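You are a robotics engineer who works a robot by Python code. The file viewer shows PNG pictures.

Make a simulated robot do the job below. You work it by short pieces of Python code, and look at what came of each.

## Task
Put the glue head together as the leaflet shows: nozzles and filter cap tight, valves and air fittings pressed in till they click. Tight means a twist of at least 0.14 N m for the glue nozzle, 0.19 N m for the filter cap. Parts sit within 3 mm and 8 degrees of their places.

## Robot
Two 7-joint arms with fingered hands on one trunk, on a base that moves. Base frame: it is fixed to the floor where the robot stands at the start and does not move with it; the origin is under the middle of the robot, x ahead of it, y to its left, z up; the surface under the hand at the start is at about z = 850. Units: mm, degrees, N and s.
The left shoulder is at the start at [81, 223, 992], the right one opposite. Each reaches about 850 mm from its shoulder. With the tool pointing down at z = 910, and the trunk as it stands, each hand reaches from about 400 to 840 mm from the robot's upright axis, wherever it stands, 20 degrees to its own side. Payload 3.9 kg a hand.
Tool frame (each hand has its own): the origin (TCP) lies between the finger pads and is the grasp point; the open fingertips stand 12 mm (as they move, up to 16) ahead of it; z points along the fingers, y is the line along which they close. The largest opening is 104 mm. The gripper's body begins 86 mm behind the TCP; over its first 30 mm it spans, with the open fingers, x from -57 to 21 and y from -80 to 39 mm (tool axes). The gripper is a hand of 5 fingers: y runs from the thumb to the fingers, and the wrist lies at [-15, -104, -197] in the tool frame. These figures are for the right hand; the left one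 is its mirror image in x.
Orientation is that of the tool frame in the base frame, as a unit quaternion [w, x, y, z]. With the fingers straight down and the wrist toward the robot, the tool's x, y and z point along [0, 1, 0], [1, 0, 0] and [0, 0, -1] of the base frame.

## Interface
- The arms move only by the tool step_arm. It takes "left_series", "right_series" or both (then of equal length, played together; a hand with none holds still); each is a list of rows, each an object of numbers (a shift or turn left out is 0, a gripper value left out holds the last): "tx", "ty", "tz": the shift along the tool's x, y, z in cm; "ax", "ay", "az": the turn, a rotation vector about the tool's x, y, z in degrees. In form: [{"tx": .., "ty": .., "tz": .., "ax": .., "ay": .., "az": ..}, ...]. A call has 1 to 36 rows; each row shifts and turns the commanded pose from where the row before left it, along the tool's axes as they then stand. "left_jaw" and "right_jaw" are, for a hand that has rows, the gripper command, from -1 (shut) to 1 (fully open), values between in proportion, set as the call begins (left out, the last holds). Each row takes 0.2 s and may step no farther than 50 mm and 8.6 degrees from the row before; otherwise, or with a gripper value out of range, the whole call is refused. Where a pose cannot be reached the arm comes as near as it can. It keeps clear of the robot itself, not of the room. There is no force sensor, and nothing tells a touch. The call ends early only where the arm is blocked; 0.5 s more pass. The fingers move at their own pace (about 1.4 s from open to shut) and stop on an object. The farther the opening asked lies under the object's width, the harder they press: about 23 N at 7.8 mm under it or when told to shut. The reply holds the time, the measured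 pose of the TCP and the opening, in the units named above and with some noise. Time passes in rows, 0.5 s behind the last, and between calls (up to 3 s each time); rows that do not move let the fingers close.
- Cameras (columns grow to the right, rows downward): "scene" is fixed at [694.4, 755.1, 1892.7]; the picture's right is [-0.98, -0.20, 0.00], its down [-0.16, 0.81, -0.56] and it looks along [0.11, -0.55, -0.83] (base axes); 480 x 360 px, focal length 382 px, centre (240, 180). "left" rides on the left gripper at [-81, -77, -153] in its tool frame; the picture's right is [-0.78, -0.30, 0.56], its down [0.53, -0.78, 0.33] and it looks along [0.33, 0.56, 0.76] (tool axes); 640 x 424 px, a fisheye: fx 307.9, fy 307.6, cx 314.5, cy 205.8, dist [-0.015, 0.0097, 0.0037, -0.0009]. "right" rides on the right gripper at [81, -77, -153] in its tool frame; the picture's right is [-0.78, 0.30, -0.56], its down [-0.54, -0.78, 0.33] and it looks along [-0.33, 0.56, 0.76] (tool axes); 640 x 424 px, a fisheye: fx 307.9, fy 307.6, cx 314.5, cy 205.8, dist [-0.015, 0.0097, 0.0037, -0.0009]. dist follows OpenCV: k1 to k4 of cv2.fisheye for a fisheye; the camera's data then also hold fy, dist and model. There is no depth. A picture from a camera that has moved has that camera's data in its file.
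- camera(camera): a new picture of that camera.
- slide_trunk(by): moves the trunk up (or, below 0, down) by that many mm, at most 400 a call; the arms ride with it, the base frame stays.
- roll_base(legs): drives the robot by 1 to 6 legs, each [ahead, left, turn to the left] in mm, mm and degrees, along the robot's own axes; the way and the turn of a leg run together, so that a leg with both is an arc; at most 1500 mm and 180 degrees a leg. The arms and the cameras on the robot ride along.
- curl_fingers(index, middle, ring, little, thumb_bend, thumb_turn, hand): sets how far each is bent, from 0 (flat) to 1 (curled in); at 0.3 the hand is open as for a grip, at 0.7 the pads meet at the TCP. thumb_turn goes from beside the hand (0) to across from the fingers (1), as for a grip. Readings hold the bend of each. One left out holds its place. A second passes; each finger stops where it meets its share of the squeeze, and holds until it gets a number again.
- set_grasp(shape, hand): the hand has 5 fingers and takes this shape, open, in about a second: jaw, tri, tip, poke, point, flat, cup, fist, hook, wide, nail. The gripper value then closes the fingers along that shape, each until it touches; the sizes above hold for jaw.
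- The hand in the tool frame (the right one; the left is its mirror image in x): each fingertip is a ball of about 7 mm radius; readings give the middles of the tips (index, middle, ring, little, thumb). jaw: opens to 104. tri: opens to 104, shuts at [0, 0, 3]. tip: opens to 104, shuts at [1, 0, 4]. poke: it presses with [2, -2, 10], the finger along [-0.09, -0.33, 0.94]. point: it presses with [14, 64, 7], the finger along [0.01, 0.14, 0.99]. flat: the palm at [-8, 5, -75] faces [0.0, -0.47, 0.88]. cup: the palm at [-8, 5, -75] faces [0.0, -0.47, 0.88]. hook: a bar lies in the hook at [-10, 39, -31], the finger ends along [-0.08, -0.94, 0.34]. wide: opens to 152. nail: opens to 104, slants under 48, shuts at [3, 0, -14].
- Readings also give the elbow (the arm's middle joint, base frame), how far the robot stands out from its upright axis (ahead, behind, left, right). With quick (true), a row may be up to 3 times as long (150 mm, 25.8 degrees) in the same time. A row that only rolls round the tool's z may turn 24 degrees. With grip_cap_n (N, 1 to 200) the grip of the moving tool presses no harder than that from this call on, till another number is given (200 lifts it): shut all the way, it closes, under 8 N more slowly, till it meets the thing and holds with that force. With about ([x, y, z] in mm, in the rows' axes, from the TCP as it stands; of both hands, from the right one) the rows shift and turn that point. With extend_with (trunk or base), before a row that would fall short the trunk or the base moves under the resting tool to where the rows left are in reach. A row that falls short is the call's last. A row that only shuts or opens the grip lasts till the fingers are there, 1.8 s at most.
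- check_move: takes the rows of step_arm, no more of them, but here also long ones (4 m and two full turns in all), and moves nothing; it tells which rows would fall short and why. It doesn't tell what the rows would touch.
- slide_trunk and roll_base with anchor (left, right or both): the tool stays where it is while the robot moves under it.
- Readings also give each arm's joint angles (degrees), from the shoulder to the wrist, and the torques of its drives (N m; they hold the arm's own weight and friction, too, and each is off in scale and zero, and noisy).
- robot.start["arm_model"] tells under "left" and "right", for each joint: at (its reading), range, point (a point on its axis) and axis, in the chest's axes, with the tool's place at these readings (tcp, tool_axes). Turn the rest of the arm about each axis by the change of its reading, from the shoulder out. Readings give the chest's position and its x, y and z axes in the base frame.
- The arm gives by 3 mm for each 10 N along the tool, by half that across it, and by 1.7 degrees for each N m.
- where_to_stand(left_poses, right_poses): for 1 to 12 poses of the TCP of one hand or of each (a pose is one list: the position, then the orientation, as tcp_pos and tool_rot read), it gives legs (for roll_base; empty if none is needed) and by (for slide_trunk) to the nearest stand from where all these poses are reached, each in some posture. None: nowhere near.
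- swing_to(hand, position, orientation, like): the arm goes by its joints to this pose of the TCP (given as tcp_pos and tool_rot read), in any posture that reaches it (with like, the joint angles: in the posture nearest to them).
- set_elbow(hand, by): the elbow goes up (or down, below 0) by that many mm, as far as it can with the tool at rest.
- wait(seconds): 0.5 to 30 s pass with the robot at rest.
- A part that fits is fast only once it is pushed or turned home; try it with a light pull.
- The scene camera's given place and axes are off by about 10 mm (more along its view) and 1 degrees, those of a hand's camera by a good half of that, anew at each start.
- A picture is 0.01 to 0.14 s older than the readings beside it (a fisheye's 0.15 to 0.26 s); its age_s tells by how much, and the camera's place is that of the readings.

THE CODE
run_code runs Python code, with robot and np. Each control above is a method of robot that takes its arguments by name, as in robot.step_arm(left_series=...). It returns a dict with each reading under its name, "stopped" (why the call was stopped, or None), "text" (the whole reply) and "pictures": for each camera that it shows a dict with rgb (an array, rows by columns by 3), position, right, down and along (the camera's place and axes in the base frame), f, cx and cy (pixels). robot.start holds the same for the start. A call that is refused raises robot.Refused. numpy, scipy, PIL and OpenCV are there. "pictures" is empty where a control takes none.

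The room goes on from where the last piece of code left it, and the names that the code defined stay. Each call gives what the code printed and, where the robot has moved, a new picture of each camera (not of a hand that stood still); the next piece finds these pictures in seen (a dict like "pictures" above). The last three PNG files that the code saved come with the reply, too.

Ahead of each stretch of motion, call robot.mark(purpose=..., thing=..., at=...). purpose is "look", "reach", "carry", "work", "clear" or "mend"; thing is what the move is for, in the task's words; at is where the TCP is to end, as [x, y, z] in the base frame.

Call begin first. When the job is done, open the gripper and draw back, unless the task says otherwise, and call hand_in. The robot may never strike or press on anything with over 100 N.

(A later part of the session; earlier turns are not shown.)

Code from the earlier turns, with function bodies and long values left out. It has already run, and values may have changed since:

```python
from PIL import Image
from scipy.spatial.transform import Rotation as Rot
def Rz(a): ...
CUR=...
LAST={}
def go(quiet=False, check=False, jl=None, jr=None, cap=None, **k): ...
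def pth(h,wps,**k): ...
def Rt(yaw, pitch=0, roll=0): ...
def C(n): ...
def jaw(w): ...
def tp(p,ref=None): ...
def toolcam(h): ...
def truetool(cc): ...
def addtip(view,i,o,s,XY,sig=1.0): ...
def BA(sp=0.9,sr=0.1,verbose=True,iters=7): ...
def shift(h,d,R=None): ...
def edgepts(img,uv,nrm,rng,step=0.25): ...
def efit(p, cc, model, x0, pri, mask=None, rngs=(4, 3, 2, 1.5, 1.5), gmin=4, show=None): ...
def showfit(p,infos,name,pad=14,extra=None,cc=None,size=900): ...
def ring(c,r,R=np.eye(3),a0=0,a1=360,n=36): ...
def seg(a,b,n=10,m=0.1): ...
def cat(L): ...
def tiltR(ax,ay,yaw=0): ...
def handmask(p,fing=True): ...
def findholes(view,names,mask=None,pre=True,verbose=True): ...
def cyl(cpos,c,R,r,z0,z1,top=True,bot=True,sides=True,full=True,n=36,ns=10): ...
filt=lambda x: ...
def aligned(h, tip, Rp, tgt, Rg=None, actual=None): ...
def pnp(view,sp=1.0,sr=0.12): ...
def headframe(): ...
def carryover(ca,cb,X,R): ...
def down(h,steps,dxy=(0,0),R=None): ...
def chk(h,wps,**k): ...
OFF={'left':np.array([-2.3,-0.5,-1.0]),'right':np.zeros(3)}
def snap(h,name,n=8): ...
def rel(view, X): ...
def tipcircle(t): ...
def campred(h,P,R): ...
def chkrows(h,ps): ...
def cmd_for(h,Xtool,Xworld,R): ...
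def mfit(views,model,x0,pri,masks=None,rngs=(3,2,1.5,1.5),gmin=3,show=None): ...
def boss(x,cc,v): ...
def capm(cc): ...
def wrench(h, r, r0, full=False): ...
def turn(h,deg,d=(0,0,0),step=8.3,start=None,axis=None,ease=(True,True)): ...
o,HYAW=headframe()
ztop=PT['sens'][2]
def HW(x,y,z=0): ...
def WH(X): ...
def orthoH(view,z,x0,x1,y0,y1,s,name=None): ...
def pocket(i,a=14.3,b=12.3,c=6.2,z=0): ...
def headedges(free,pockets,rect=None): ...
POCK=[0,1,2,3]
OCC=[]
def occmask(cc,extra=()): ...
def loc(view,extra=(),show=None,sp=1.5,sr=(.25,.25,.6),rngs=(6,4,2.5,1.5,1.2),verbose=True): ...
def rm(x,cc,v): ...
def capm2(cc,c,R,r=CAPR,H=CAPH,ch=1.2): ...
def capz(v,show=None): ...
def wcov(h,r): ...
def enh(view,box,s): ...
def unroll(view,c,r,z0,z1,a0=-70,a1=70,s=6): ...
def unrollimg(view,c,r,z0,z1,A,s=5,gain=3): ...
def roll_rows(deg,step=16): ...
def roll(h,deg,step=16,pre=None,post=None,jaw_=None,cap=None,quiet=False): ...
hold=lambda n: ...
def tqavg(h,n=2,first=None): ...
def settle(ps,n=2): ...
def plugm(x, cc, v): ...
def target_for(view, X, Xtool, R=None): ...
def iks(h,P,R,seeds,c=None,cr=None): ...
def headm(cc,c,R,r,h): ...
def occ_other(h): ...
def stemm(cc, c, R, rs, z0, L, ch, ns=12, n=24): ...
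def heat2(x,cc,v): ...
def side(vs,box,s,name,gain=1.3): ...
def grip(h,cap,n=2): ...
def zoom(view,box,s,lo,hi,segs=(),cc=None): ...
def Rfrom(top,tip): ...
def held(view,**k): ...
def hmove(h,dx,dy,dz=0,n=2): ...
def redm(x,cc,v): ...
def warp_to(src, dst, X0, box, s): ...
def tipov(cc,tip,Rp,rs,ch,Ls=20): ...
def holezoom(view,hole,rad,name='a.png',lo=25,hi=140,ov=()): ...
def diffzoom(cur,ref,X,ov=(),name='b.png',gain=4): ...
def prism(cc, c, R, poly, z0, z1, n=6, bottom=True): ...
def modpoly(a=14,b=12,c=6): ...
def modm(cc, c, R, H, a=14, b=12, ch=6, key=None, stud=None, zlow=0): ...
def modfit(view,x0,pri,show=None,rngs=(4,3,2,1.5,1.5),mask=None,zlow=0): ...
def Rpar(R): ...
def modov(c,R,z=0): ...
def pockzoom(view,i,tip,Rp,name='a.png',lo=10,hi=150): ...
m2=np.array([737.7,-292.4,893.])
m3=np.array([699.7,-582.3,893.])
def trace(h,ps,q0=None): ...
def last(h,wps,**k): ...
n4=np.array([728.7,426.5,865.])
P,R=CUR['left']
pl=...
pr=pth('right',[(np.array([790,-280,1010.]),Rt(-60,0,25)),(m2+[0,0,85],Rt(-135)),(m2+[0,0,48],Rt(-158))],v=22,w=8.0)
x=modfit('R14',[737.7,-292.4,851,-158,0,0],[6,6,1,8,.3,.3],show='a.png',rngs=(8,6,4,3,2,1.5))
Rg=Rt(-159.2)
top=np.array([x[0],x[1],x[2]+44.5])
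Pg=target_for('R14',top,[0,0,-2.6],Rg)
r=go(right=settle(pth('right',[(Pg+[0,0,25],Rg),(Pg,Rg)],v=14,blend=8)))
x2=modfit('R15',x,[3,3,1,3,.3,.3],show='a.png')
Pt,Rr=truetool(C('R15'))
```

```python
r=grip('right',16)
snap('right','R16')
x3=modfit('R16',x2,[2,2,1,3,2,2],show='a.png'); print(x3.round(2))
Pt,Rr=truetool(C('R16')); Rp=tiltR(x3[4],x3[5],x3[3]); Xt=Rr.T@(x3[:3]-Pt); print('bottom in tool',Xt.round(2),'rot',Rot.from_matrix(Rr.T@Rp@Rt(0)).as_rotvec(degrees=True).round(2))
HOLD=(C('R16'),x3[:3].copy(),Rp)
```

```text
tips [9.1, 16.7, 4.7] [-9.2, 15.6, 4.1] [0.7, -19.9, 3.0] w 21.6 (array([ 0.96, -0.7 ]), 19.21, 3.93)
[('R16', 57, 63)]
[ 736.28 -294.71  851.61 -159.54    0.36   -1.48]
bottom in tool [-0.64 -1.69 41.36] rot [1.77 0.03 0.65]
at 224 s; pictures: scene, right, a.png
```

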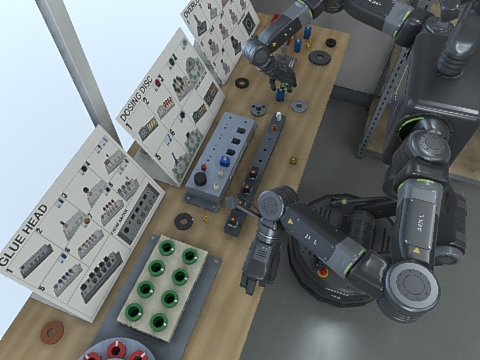

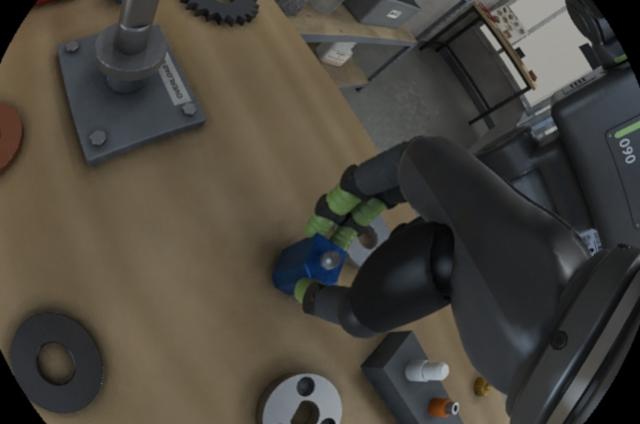

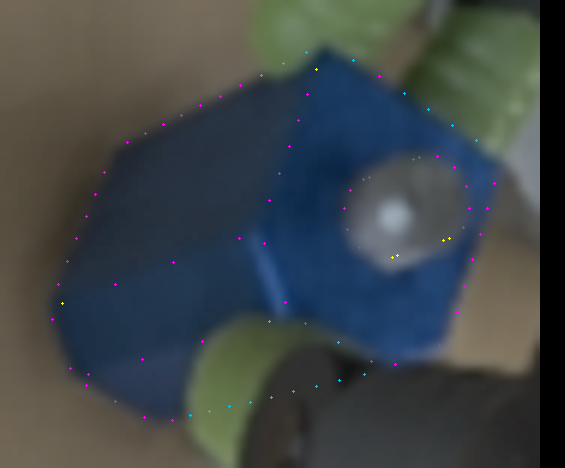

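```python
OFF['right']=np.array([-1.5,0,-1.0])
Rg=Rt(HYAW); Pg=cmd_for('right',Xt,HW(-55,-55,14),Rg)
robot.mark(purpose='carry',thing='module 2 to its pocket',at=Pg.round().tolist())
P,R=CUR['right']
ps=pth('right',[(P+[0,0,35],R),(P+[15,40,95],Rt(-125)),(Pg+[-5,-25,30],Rt(HYAW-12)),(Pg+[0,0,10],Rg),(Pg,Rg)],v=24,w=8.2,blend=14)
print(len(ps))
r=go(right=settle(ps))
c,tip,Rp=held('R17',show='b.png')
x=modfit('R17',list(tip)+Rpar(Rp),[2,2,1.5,3,3,3],show='a.png'); print(WH(x[:3]).round(2),x[3:].round(2),r['right_fingertips'])
```

```text
22
right P [860.8  24.6 963. ] err [-2.5  1.3  1.8] rerr [-0.2  0.   0.1] w 21.7 q [91.9, -10.0, -93.0, 71.5, -126.4, 83.7, -93.7] tq [15.91, -1.12, 7.13, -0.37, -1.13, -0.15, 0.01] elb [646.6, -258.7, 1174.1]
t 228.9 stopped None chest [315.2, -54.9, 1177.9]
loc R17 173 / 173 rms 0.19 vd [-0.91 -0.53 -3.02  0.06 -0.02  0.07] off [-3.23  0.19 -2.1 ] [-0.27 -0.09  0.02]
tip [-56.63 -55.31  12.9 ] tilt [-0.2  1.6 -0.6]
[('R17', 59, 66)]
[-56.69 -55.1   12.12] [-9.08  1.51  1.54] [[8.8, 16.3, 4.9], [-9.2, 15.6, 4.1], [-25.6, -3.5, -66.0], [-37.2, -5.4, -69.2], [-0.3, -21.2, 2.8]]
at 229 s; pictures: scene, right, b.png, a.png
```

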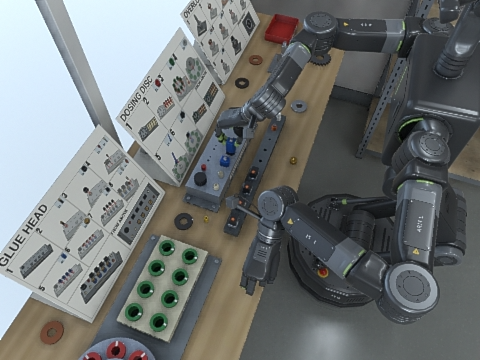

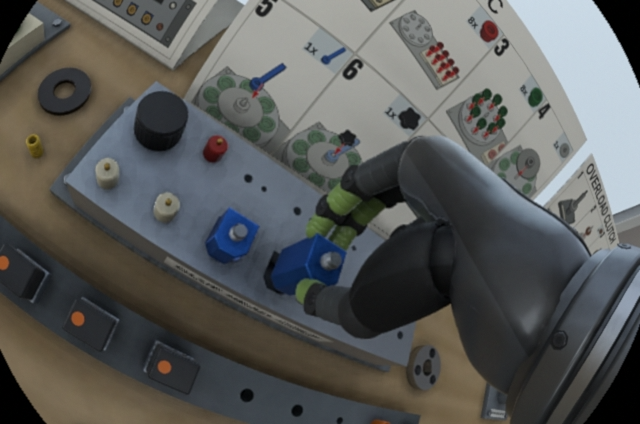

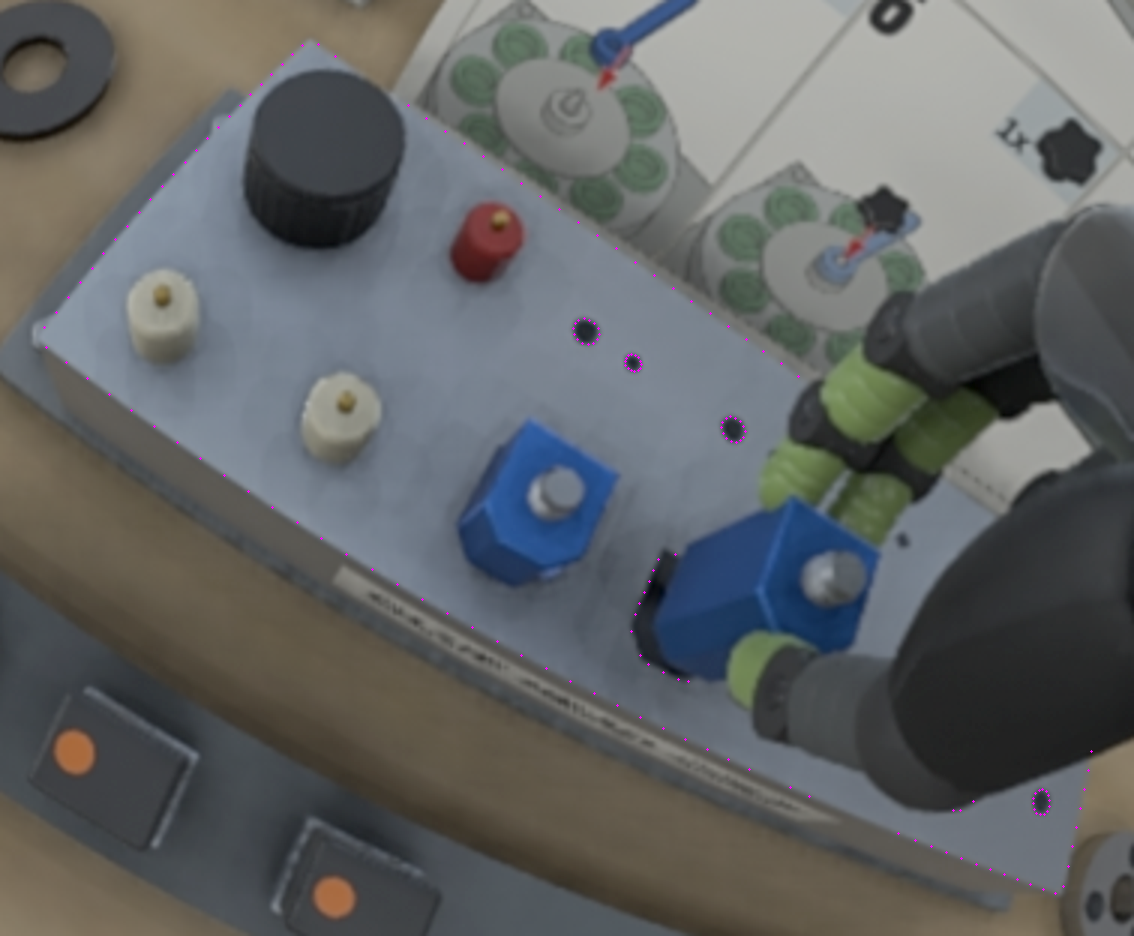

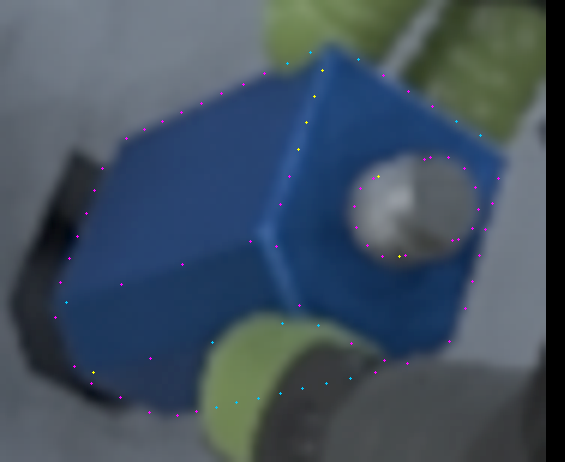

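```python
y=modfit('R17',list(HW(-55,-7,-21.5))+[HYAW,0,0],[1,1,2,2,1,1],show='a.png',zlow=23); print(WH(y[:3]).round(2),y[3:].round(2), WH(y[:3]+tiltR(y[4],y[5],y[3])@[0,0,44.5]).round(2))
for pr in ([2,2,1.5,3,3,3],[2,2,.5,3,3,3],[2,2,4,3,5,5]):
    x=modfit('R17',list(tip)+Rpar(Rp),pr); print(WH(x[:3]).round(2),x[3:].round(2), WH(x[:3]+tiltR(x[4],x[5],x[3])@[0,0,44.5]).round(2))
Image.fromarray(np.hstack([zoom('R16',(262,222,356,306),7,0,150),zoom('R17',(262,222,356,306),7,0,190)])).save('b.png')
```

```text
[('R17', 71, 74)]
[-56.35  -7.18 -21.09] [-9.21  0.19  1.29] [-55.34  -7.14  23.4 ]
[('R17', 59, 66)]
[-56.69 -55.1   12.12] [-9.08  1.51  1.54] [-55.3  -56.04  56.58]
[('R17', 60, 66)]
[-56.86 -54.95  12.6 ] [-9.14  1.29  1.44] [-55.58 -55.73  57.08]
[('R17', 59, 66)]
[-56.63 -55.15  11.93] [-9.13  1.6   1.57] [-55.2  -56.15  56.39]
at 229 s; pictures: a.png, b.png
```

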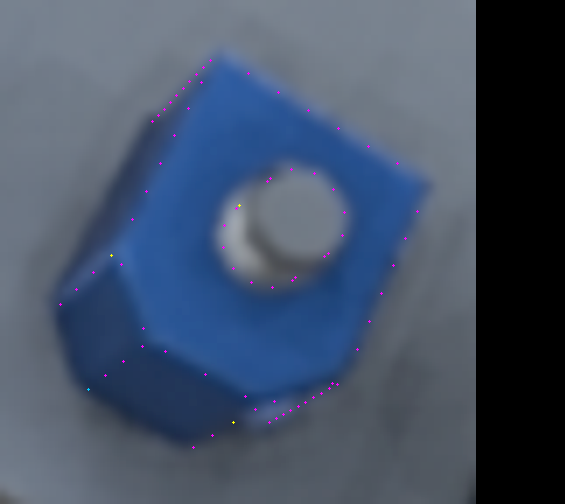

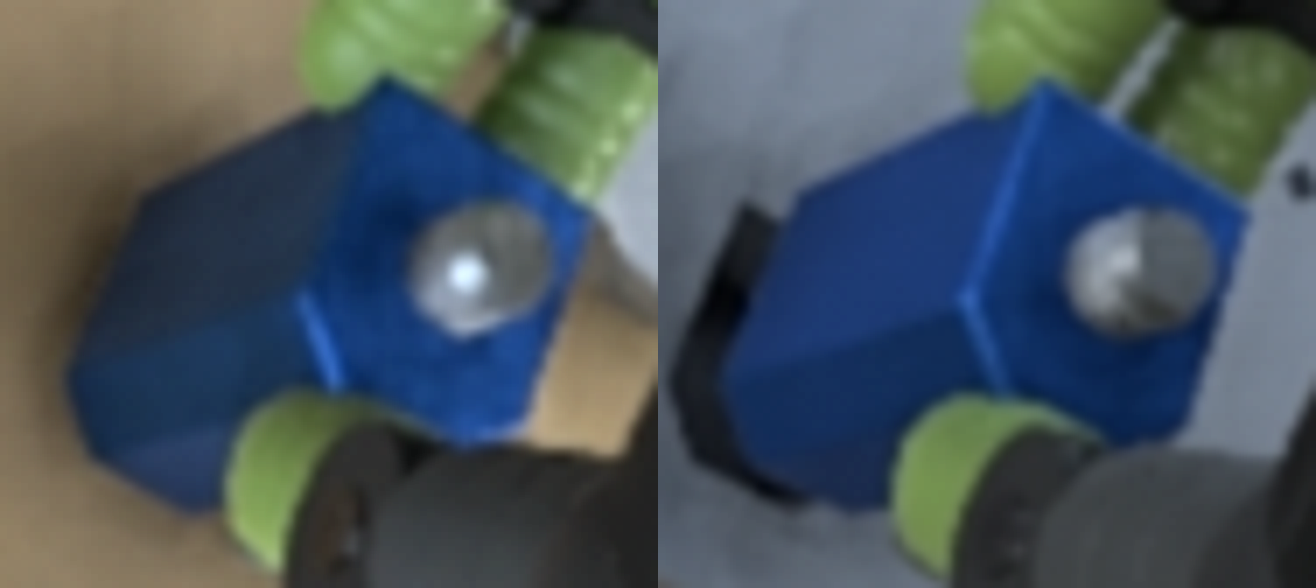

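```python
x=modfit('R17',list(tip)+Rpar(Rp),[2,2,1.5,3,3,3])
tip=x[:3].copy(); Rp=tiltR(x[4]-0.1,x[5]-0.6,x[3]-1.0); HOLD=(C('R17'),tip,Rp)
Pa=truetool(C('R17'))[0]
Pn,Rn=aligned('right',tip,Rp,HW(-55,-55,2.8),Rz(HYAW),Pa)
r=go(right=settle(pth('right',[(Pn,Rn)],n=4)))
c,tip,Rp=held('R18')
x=modfit('R18',list(tip)+Rpar(Rp),[1,1,.7,2,2,2],show='b.png'); print(WH(x[:3]).round(2),x[3:].round(2))
pockzoom('R18',1,tip,Rp)
```

```text
[('R17', 59, 66)]
right P [863.1  24.3 953. ] err [-1.2  0.2  1.1] rerr [-0.3  0.3  0.3] w 21.6 q [91.3, -11.1, -94.4, 70.3, -127.4, 83.5, -93.5] tq [16.01, -1.48, 7.21, -0.2, -1.11, -0.15, -0.04] elb [646.4, -250.5, 1172.0]
t 230.2 stopped None chest [315.2, -54.8, 1177.9]
loc R18 170 / 171 rms 0.18 vd [-0.41 -0.61 -2.7   0.15  0.18 -0.07] off [-2.31  0.07 -2.52] [-0.07  0.45  0.32]
tip [-54.49 -54.88   2.39] tilt [0.1 0.6 0.3]
[('R18', 58, 68)]
[-56.31 -53.42   2.53] [-9.5   1.93  2.92]
at 230 s; pictures: scene, right, b.png, a.png
```

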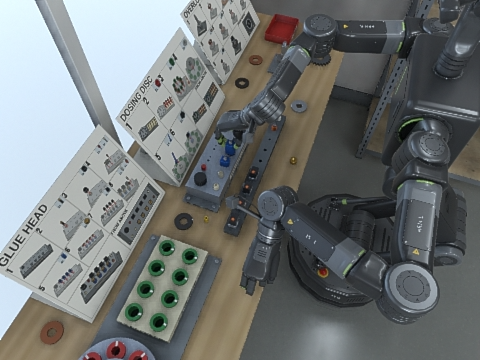

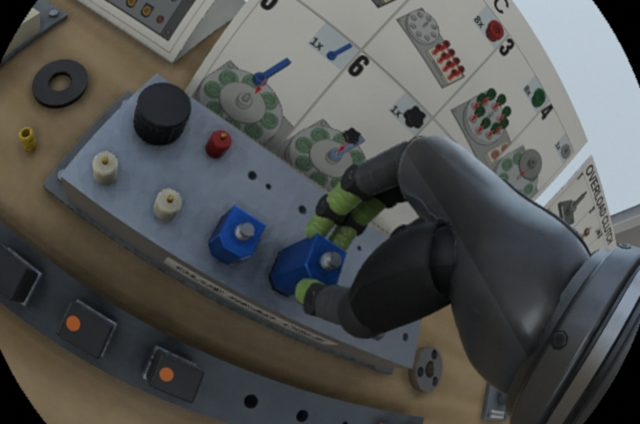

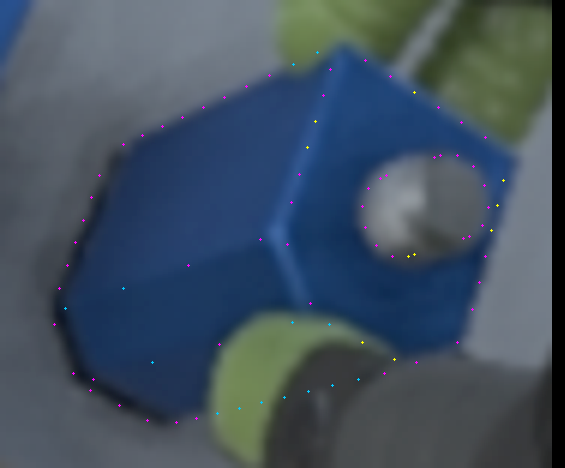

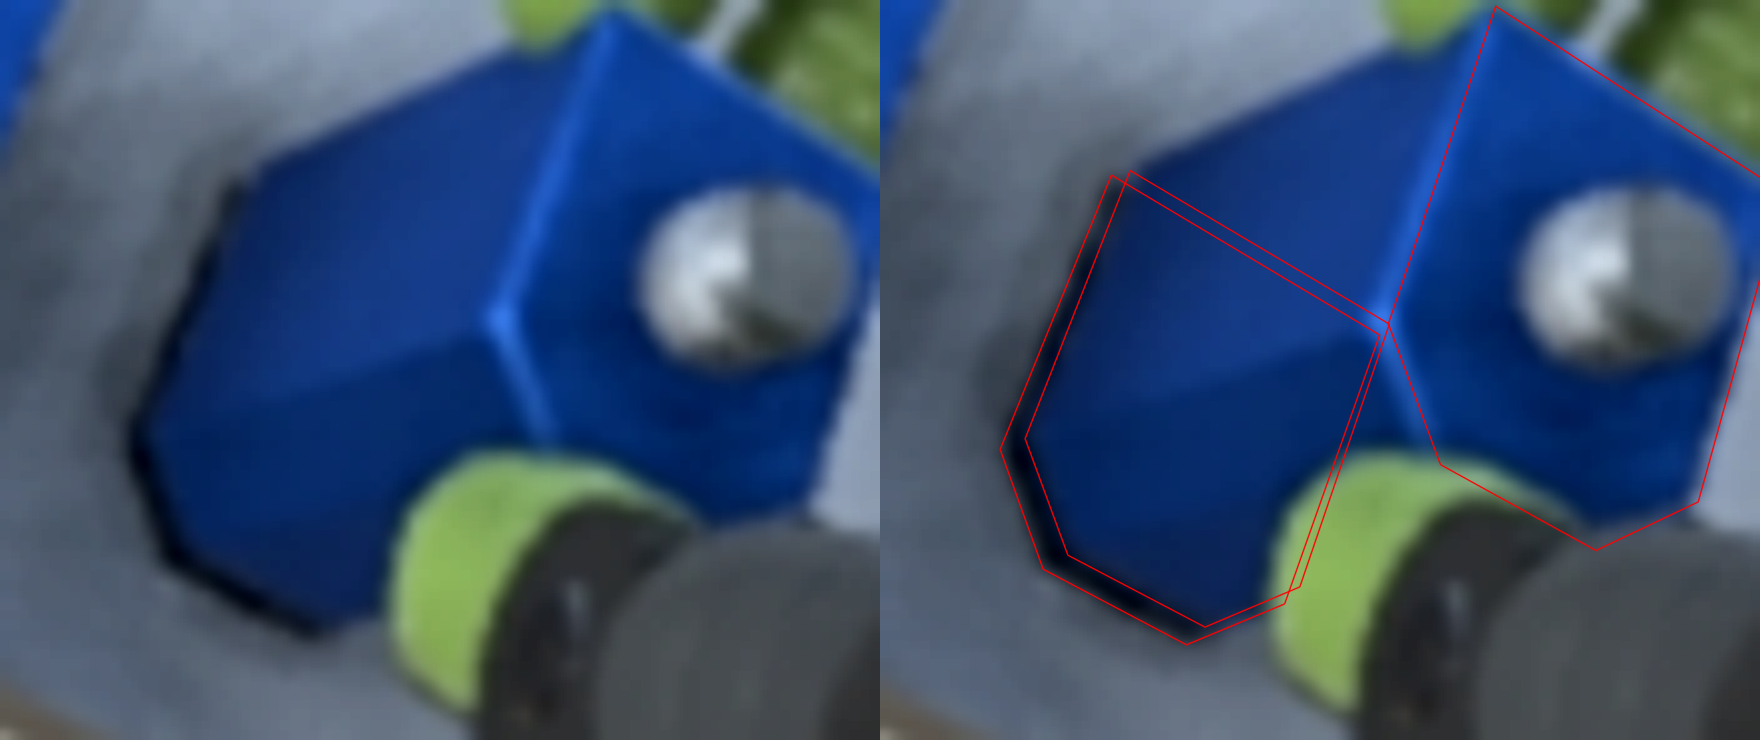

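```python
r0=LAST['r']; d=Rz(HYAW)@np.array([-0.5,0,0])
r=go(right=settle(down('right',[1,1.5,1.5,1.5,1.5],dxy=d[:2])))
print(wrench('right',r,r0))
c,tip,Rp=held('R19'); pockzoom('R19',1,tip,Rp)
```

```text
right P [862.   25.1 945.3] err [-1.8  0.9  0.4] rerr [-0.4  0.2  0.5] w 21.7 q [90.8, -11.2, -95.0, 70.2, -127.8, 83.1, -93.1] tq [14.79, -1.3, 6.32, -0.81, -1.07, -0.31, 0.0] elb [643.6, -248.4, 1168.9]
t 231.8 stopped None chest [315.2, -54.9, 1177.9]
[-2.38 -0.86  3.57  0.05 -0.06  0.05]
loc R19 171 / 173 rms 0.18 vd [-0.58 -0.48 -1.71  0.07  0.04 -0.  ] off [-2.19  0.09 -1.44] [-0.1   0.34  0.33]
tip [-54.79 -54.85  -3.53] tilt [0.1 0.5 0.3]
at 232 s; pictures: scene, right, a.png
```

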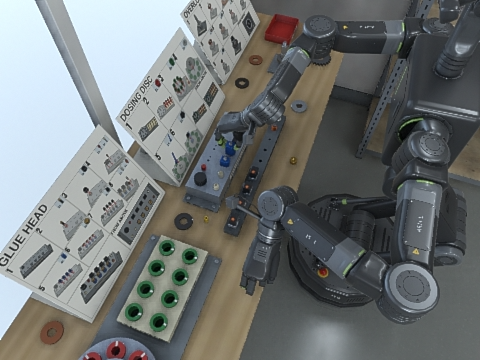

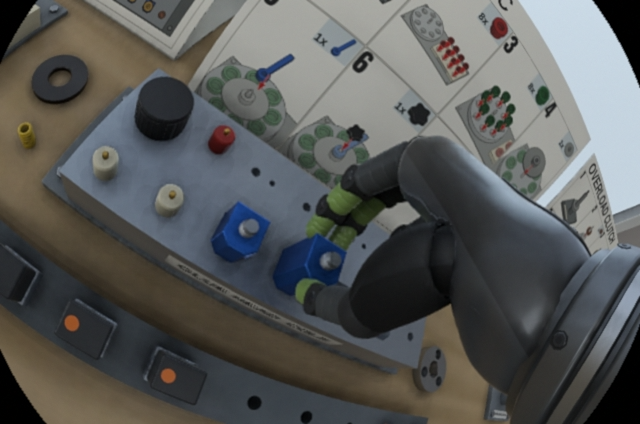

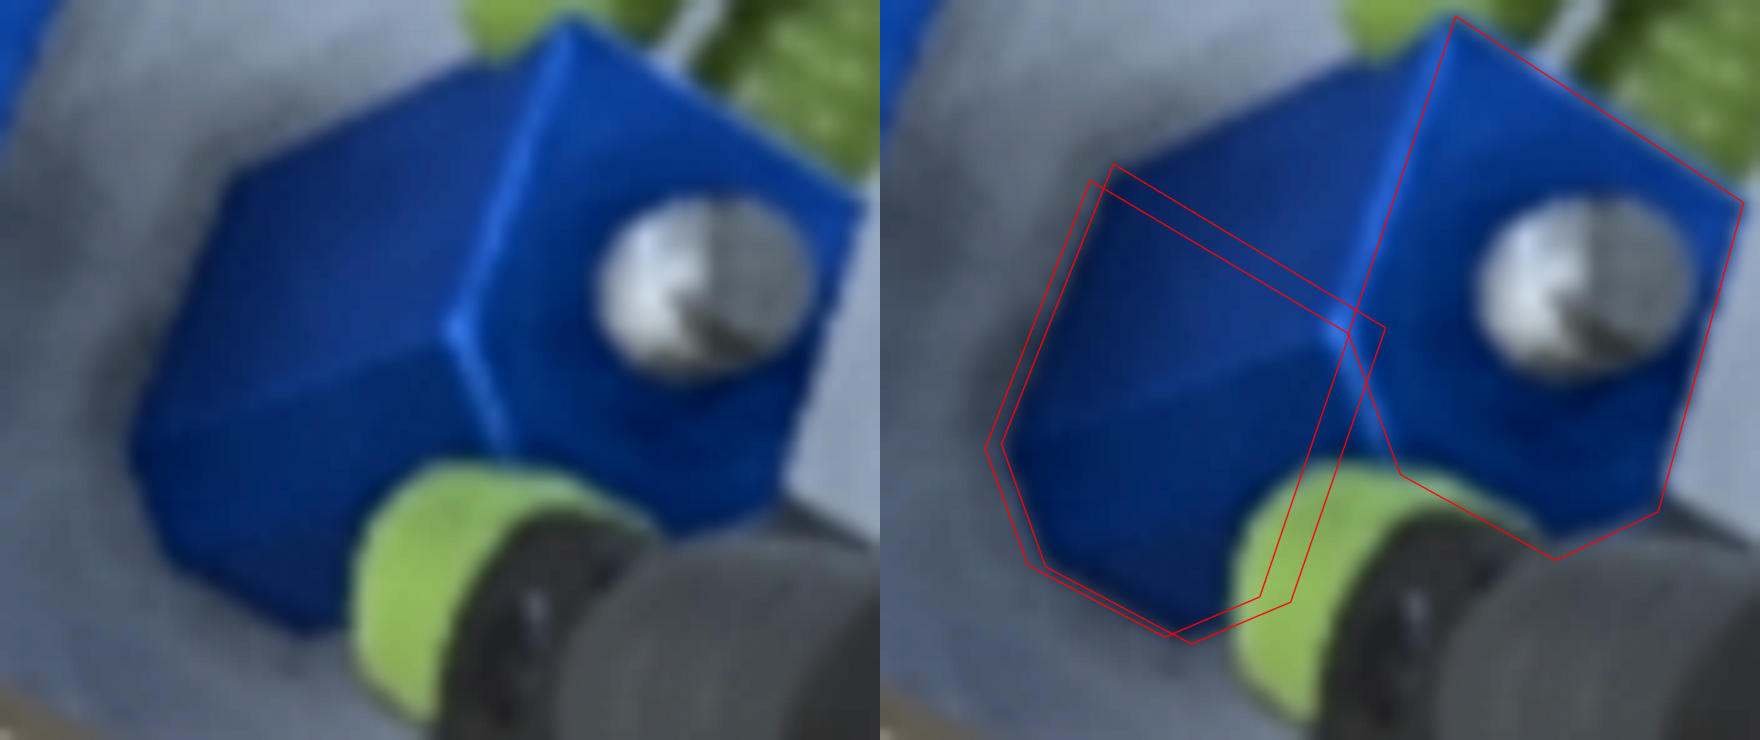

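```python
d=Rz(HYAW)@np.array([-0.3,0,0])
r=go(right=settle(down('right',[2,2.5,2.5,2.5,2],dxy=d[:2])))
print(wrench('right',r,r0))
c,tip,Rp=held('R20'); pockzoom('R20',1,tip,Rp)
```

```text
right P [862.4  26.  934.9] err [-1.1  1.7  1.5] rerr [-0.4  0.2  0.5] w 21.7 q [86.6, -11.1, -92.4, 69.8, -132.6, 84.3, -94.5] tq [14.51, -2.78, 7.22, 0.69, -0.69, -0.38, -0.02] elb [644.3, -251.9, 1149.4]
t 233.3 stopped None chest [313.4, -54.3, 1180.7]
[ 1.73 -1.56  1.44  0.01  0.09  0.01]
loc R20 162 / 163 rms 0.16 vd [-0.78 -1.62 -2.06  0.11  0.02  0.03] off [-2.03 -0.18 -1.56] [-0.11  0.26  0.4 ]
tip [-54.82 -55.08 -15.16] tilt [0.1 0.4 0.4]
at 233 s; pictures: scene, right, a.png
```

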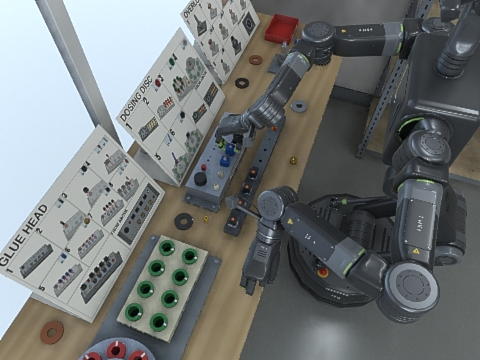

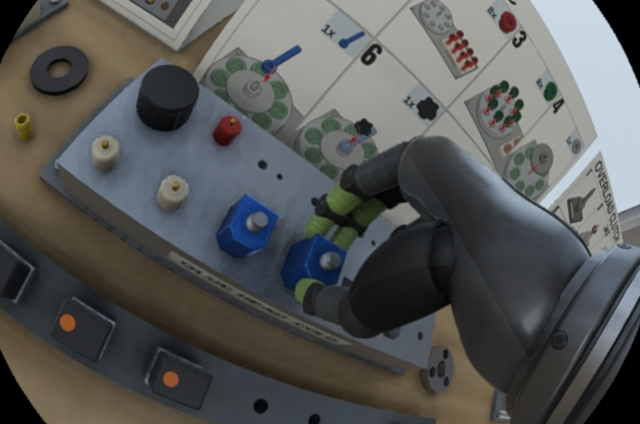

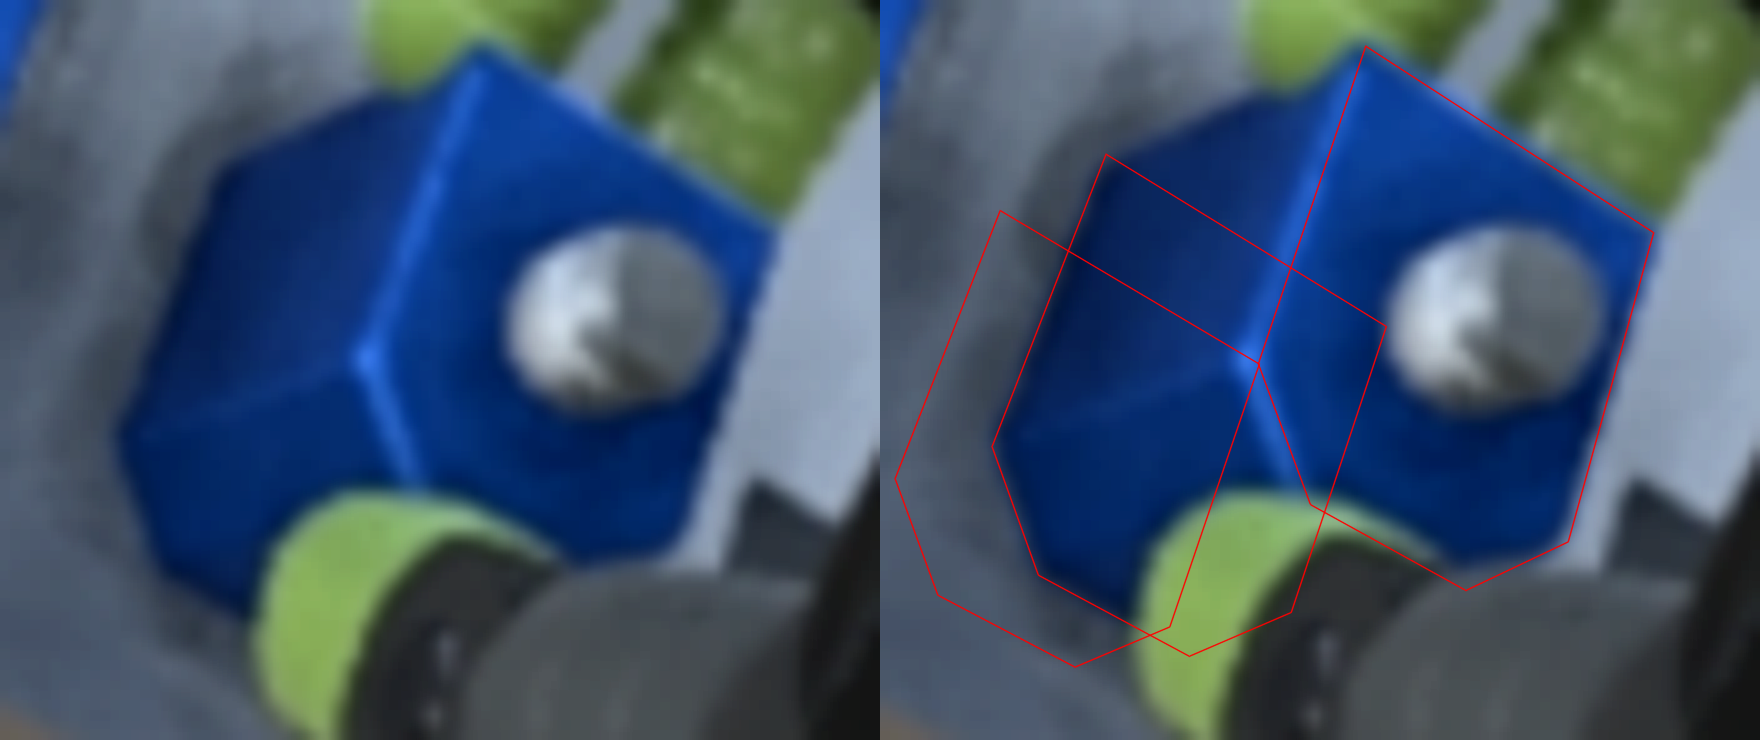

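```python
robot.mark(purpose='work',thing='press module 2 home',at=(CUR['right'][0]-[0,0,7]).round().tolist())
r=go(right=settle(down('right',[2.5,2.5,2,2,1.3])))
print(wrench('right',r,r0))
c,tip,Rp=held('R21')
def seated(view,i):
    y=modfit(view,list(HW(-55,-7-48*i,-21.5))+[HYAW,0,0],[.4,.4,3,2,.3,.3],zlow=23); print('module',i,WH(y[:3]).round(2),y[3:].round(2))
seated('R21',0); seated('R21',1); pockzoom('R21',1,tip,Rp)
```

```text
right P [861.8  24.2 925.3] err [-1.7 -0.1  2.2] rerr [-0.3  0.1  0.5] w 21.7 q [85.9, -11.3, -93.1, 69.2, -133.1, 83.5, -94.2] tq [11.99, -4.19, 6.01, 0.74, -0.08, -0.58, 0.02] elb [643.3, -248.4, 1146.2]
t 234.8 stopped None chest [314.1, -55.0, 1180.7]
[ 1.52 -4.07  6.68  0.21  0.08  0.16]
loc R21 153 / 158 rms 0.15 vd [-0.56 -0.49 -1.29  0.11  0.01 -0.08] off [-1.92 -0.35  0.63] [-0.11  0.09  0.33]
tip [-54.56 -55.2  -23.27] tilt [0.1 0.2 0.3]
[('R21', 68, 75)]
module 0 [-55.68  -7.34 -20.91] [-9.76 -0.21  0.39]
[('R21', 45, 51)]
module 1 [-55.14 -54.59 -21.04] [-12.08  -0.6    0.25]
at 235 s; pictures: scene, right, a.png
```

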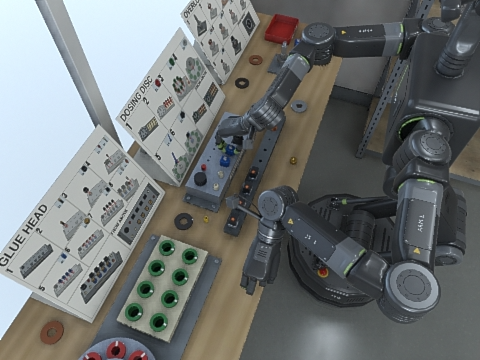

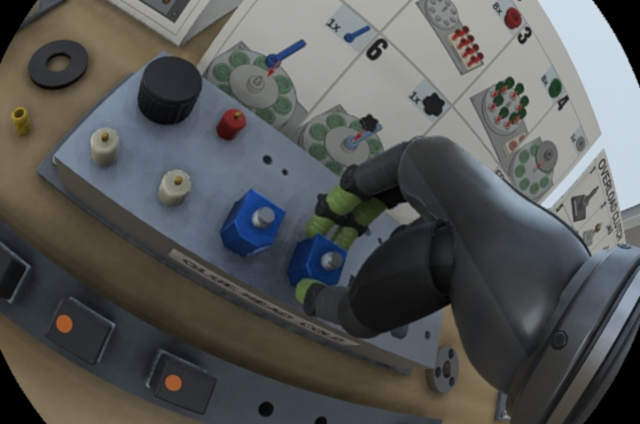

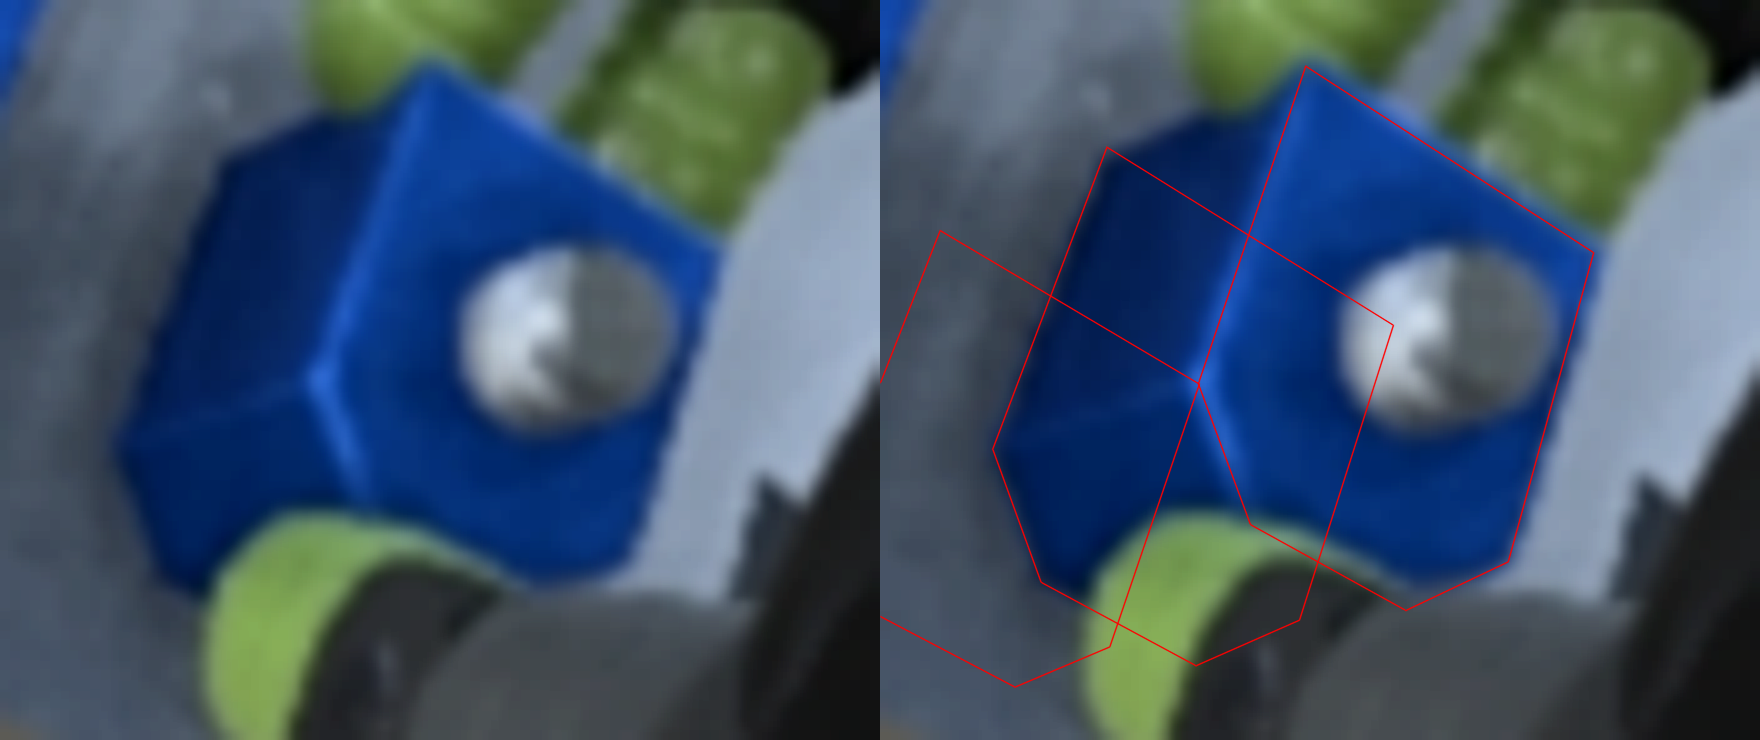

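```python
POCK.remove(1); OCC.append((HW(-55,-55),18,ztop,ztop+33))
robot.mark(purpose='clear',thing='module 2',at=[863,24,975])
P,R=CUR['right']
go(right=[(P+[0,0,2],R),(P+[0,0,3.5],R),(P+[0,0,4],R)],jr=jaw(46),quiet=True)
robot.mark(purpose='reach',thing='module 3',at=[700,-582,945])
P,R=CUR['right']
ps=pth('right',[(P+[0,0,32],R),(P+[-15,-50,62],Rt(-14)),(np.array([705,-520,1000.]),Rt(-68)),(m3+[0,0,85],Rt(-73)),(m3+[0,0,52],Rt(-73))],v=42,w=8,blend=20)
print(len(ps))
r=go(right=settle(ps))
snap('right','R22')
x=modfit('R22',[699.7,-582.3,851.5,-73,0,0],[8,8,1,12,.3,.3],show='a.png',rngs=(10,8,6,4,3,2,1.5)); print(x.round(2))
```

```text
19
right P [ 698.  -583.5  947.3] err [-1.7 -1.2  2.3] rerr [-0.   0.2  0. ] w 45.3 q [90.8, 74.4, -94.8, 110.0, -128.7, 91.8, -78.9] tq [8.7, -2.07, 7.37, -0.15, -0.94, 0.14, 0.02] elb [379.5, -606.2, 1176.4]
t 240.8 stopped None chest [311.7, -57.1, 1179.9]
[('R22', 79, 80)]
[ 700.47 -584.17  851.75  -73.64   -0.26    0.32]
at 241 s; pictures: scene, right, a.png
```

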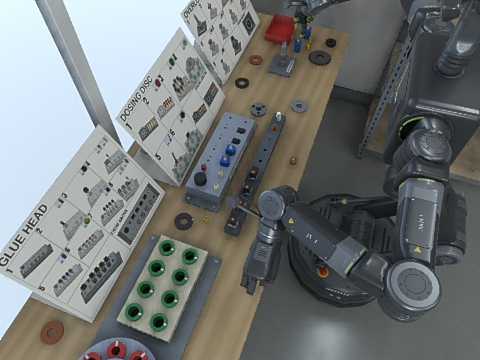

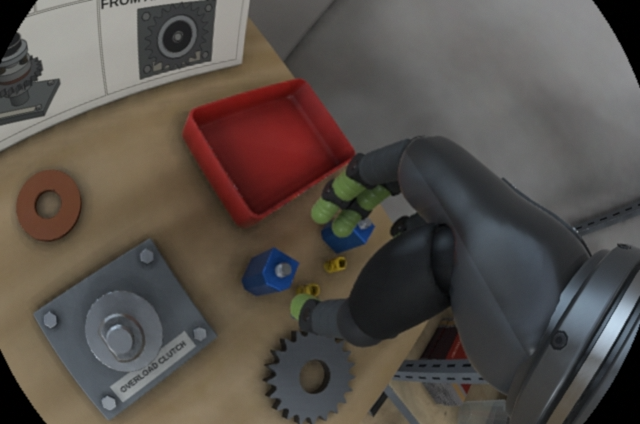

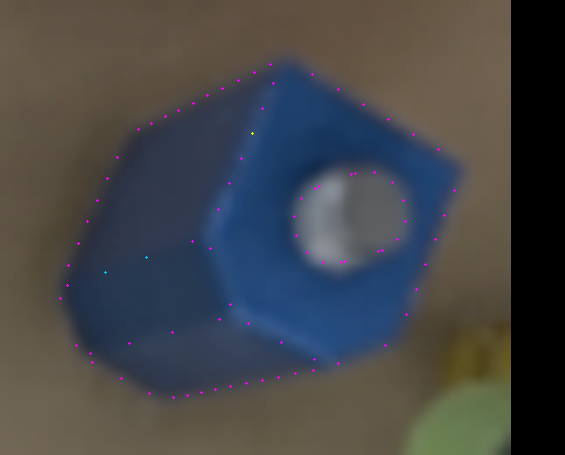

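```python
Rg=Rt(x[3]); top=np.array([x[0],x[1],x[2]+44.5])
Pg=target_for('R22',top,[0,0,-2.0],Rg); print(Pg,CUR['right'][0])
robot.mark(purpose='reach',thing='module 3',at=Pg.round().tolist())
r=go(right=settle(pth('right',[(Pg+[0,0,25],Rg),(Pg,Rg)],v=14,blend=8)))
snap('right','R23'); 
x2=modfit('R23',x,[3,3,1,3,.3,.3],show='a.png'); print(x2.round(2))
Pt,Rr=truetool(C('R23')); tt=Rr.T@(x2[:3]+[0,0,44.5]-Pt); print('top in tool',tt.round(2), 'yaw',np.degrees(np.arctan2(Rr[1,1],Rr[0,1])))
if abs(tt[0])<1.3 and abs(tt[1])<2.5:
    r=grip('right',16); snap('right','R24')
    x3=modfit('R24',x2,[2,2,1,3,2,2],show='a.png'); print(x3.round(2))
    Pt,Rr=truetool(C('R24')); Rp=tiltR(x3[4],x3[5],x3[3]); Xt=Rr.T@(x3[:3]-Pt); print('bottom in tool',Xt.round(2),'rot',Rot.from_matrix(Rr.T@Rp@Rt(0)).as_rotvec(degrees=True).round(2))
    HOLD=(C('R24'),x3[:3].copy(),Rp)
y=modfit(['R22','R23'],[667.2,-673.5,851.5,-185,0,0],[8,8,1,15,.3,.3],show='b.png',rngs=(8,6,4,3,2,1.5)); print(y.round(2))
```

```text
[ 702.1049886  -582.76070286  892.13796001] [ 699.7 -582.3  945. ]
right P [ 700.1 -582.8  894.8] err [-2.  -0.   2.7] rerr [-0.1  0.2  0.2] w 45.3 q [84.7, 72.4, -97.2, 107.5, -132.8, 86.3, -73.9] tq [9.15, 0.05, 7.79, -0.13, -0.88, 0.15, -0.08] elb [389.3, -603.8, 1163.8]
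t 242.5 stopped None chest [311.7, -57.1, 1179.9]
[('R23', 77, 82)]
[ 698.48 -584.46  852.33  -74.03   -0.21    0.54]
top in tool [-2.35  1.04 -2.38] yaw -73.46039101516288
[('R22', 49, 55), ('R23', 26, 42)]
[ 668.7  -674.59  853.28 -178.01   -0.4    -0.24]
at 243 s; pictures: scene, right, a.png, b.png
```

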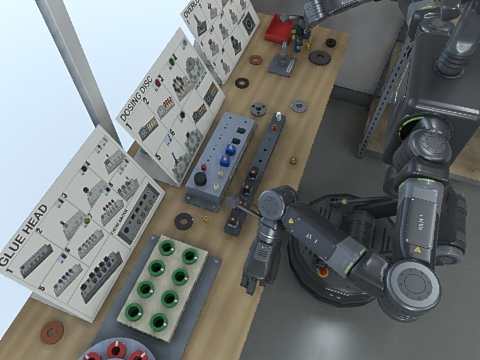

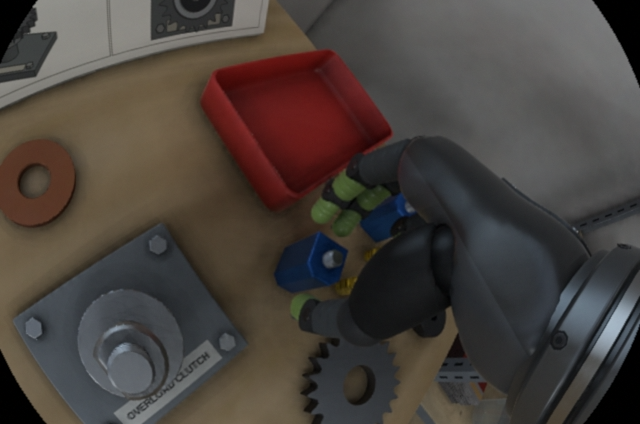

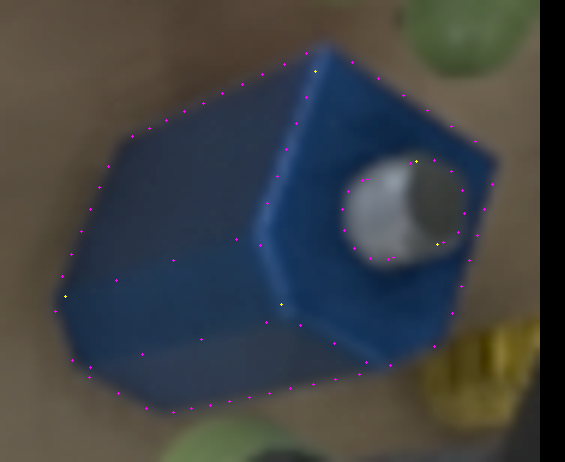

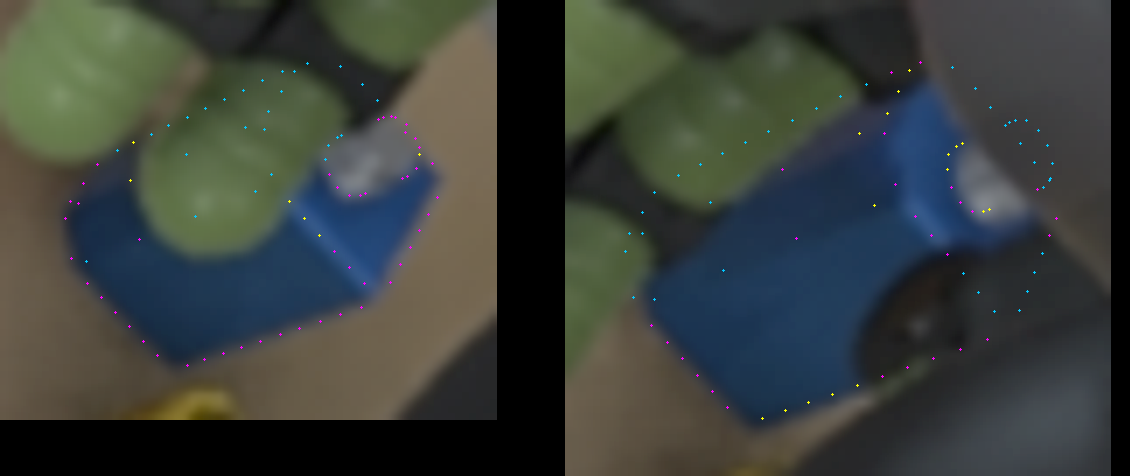

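```python
M4=y.copy()
P,R=CUR['right']; Pn=P+R@np.array([tt[0]+0.2,tt[1]*0.7,0.7])
r=go(right=settle([(Pn,R)],1),quiet=True)
r=grip('right',16); snap('right','R24')
x3=modfit('R24',x2,[2,2,1,3,2,2],show='a.png'); print(x3.round(2))
Pt,Rr=truetool(C('R24')); Rp=tiltR(x3[4],x3[5],x3[3]); Xt=Rr.T@(x3[:3]-Pt); print('bottom in tool',Xt.round(2),'rot',Rot.from_matrix(Rr.T@Rp@Rt(0)).as_rotvec(degrees=True).round(2))
HOLD=(C('R24'),x3[:3].copy(),Rp)
```

```text
tips [9.0, 17.4, 3.9] [-8.2, 16.9, 3.0] [-0.3, -19.8, 3.0] w 21.4 (array([ 0.91, -0.34]), 19.5, 3.3)
[('R24', 60, 64)]
[ 699.2  -584.46  850.25  -74.61    1.02   -0.34]
bottom in tool [ 0.18  0.23 42.78] rot [0.89 0.92 1.1 ]
at 246 s; pictures: scene, right, a.png
```

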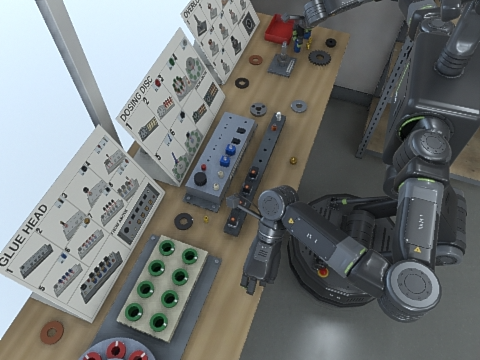

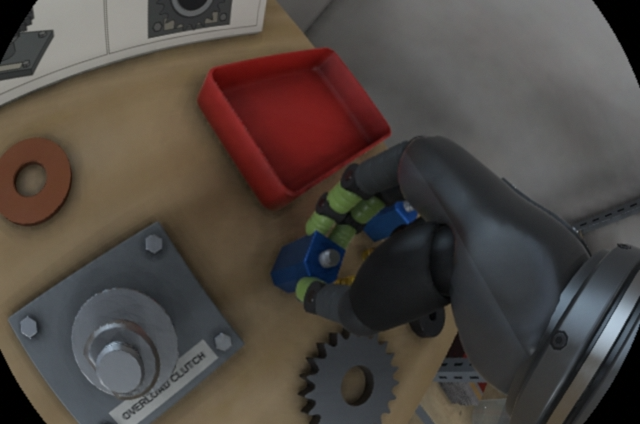

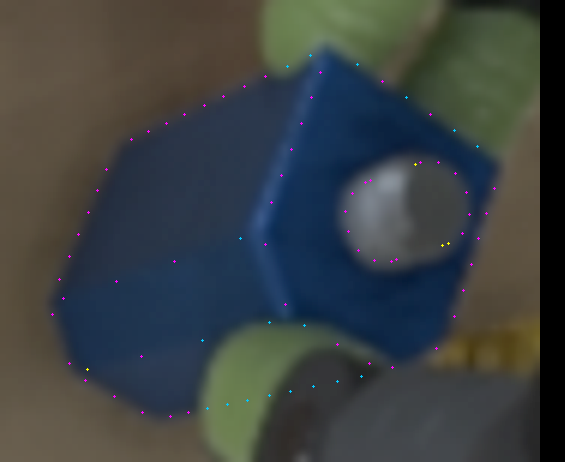

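```python
OFF['right']=np.array([-2.6,0.1,-2.1])
Rg=Rt(HYAW); Pg=cmd_for('right',Xt,HW(-55,-103,12),Rg)
robot.mark(purpose='carry',thing='module 3 to its pocket',at=Pg.round().tolist())
P,R=CUR['right']
ps=pth('right',[(P+[0,0,45],R),(np.array([705,-470,1000.]),Rt(-62)),(Pg+[-15,-70,38],Rt(HYAW-4)),(Pg+[0,0,14],Rg),(Pg,Rg)],v=38,w=8.0,blend=22)
print(len(ps))
r=go(right=settle(ps))
c,tip,Rp=held('R25')
x=modfit('R25',list(tip)+Rpar(Rp),[2,2,1,3,3,3],show='a.png'); print(WH(x[:3]).round(2),x[3:].round(2),r['right_fingertips']); seated('R25',0); seated('R25',1)
```

```text
19
right P [851.2 -24.1 963.1] err [-2.4  0.4  1.4] rerr [-0.1  0.1  0.2] w 21.1 q [92.8, -0.8, -93.6, 82.7, -125.9, 84.1, -91.7] tq [15.86, -0.57, 7.14, -0.71, -1.08, -0.21, -0.07] elb [647.4, -308.3, 1179.9]
t 250.9 stopped None chest [314.2, -54.1, 1178.0]
loc R25 180 / 182 rms 0.16 vd [-1.17 -0.48 -2.05 -0.01  0.04 -0.01] off [-3.49 -0.11 -0.54] [-0.03  0.05  0.16]
tip [ -55.87 -103.39   13.56] tilt [ 0.9  0.9 -0.9]
[('R25', 67, 68)]
[ -56.26 -102.63   13.48] [-11.92   1.81   1.25] [[9.0, 17.4, 3.9], [-8.2, 16.9, 3.0], [-25.1, -4.5, -66.2], [-37.2, -5.8, -70.8], [1.2, -19.9, 3.1]]
[('R25', 69, 75)]
module 0 [-54.9   -7.37 -21.98] [-10.03  -0.08   0.22]
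[('R25', 68, 73)]
module 1 [-55.27 -55.21 -21.93] [-8.84 -0.12  0.24]
at 251 s; pictures: scene, right, a.png
```

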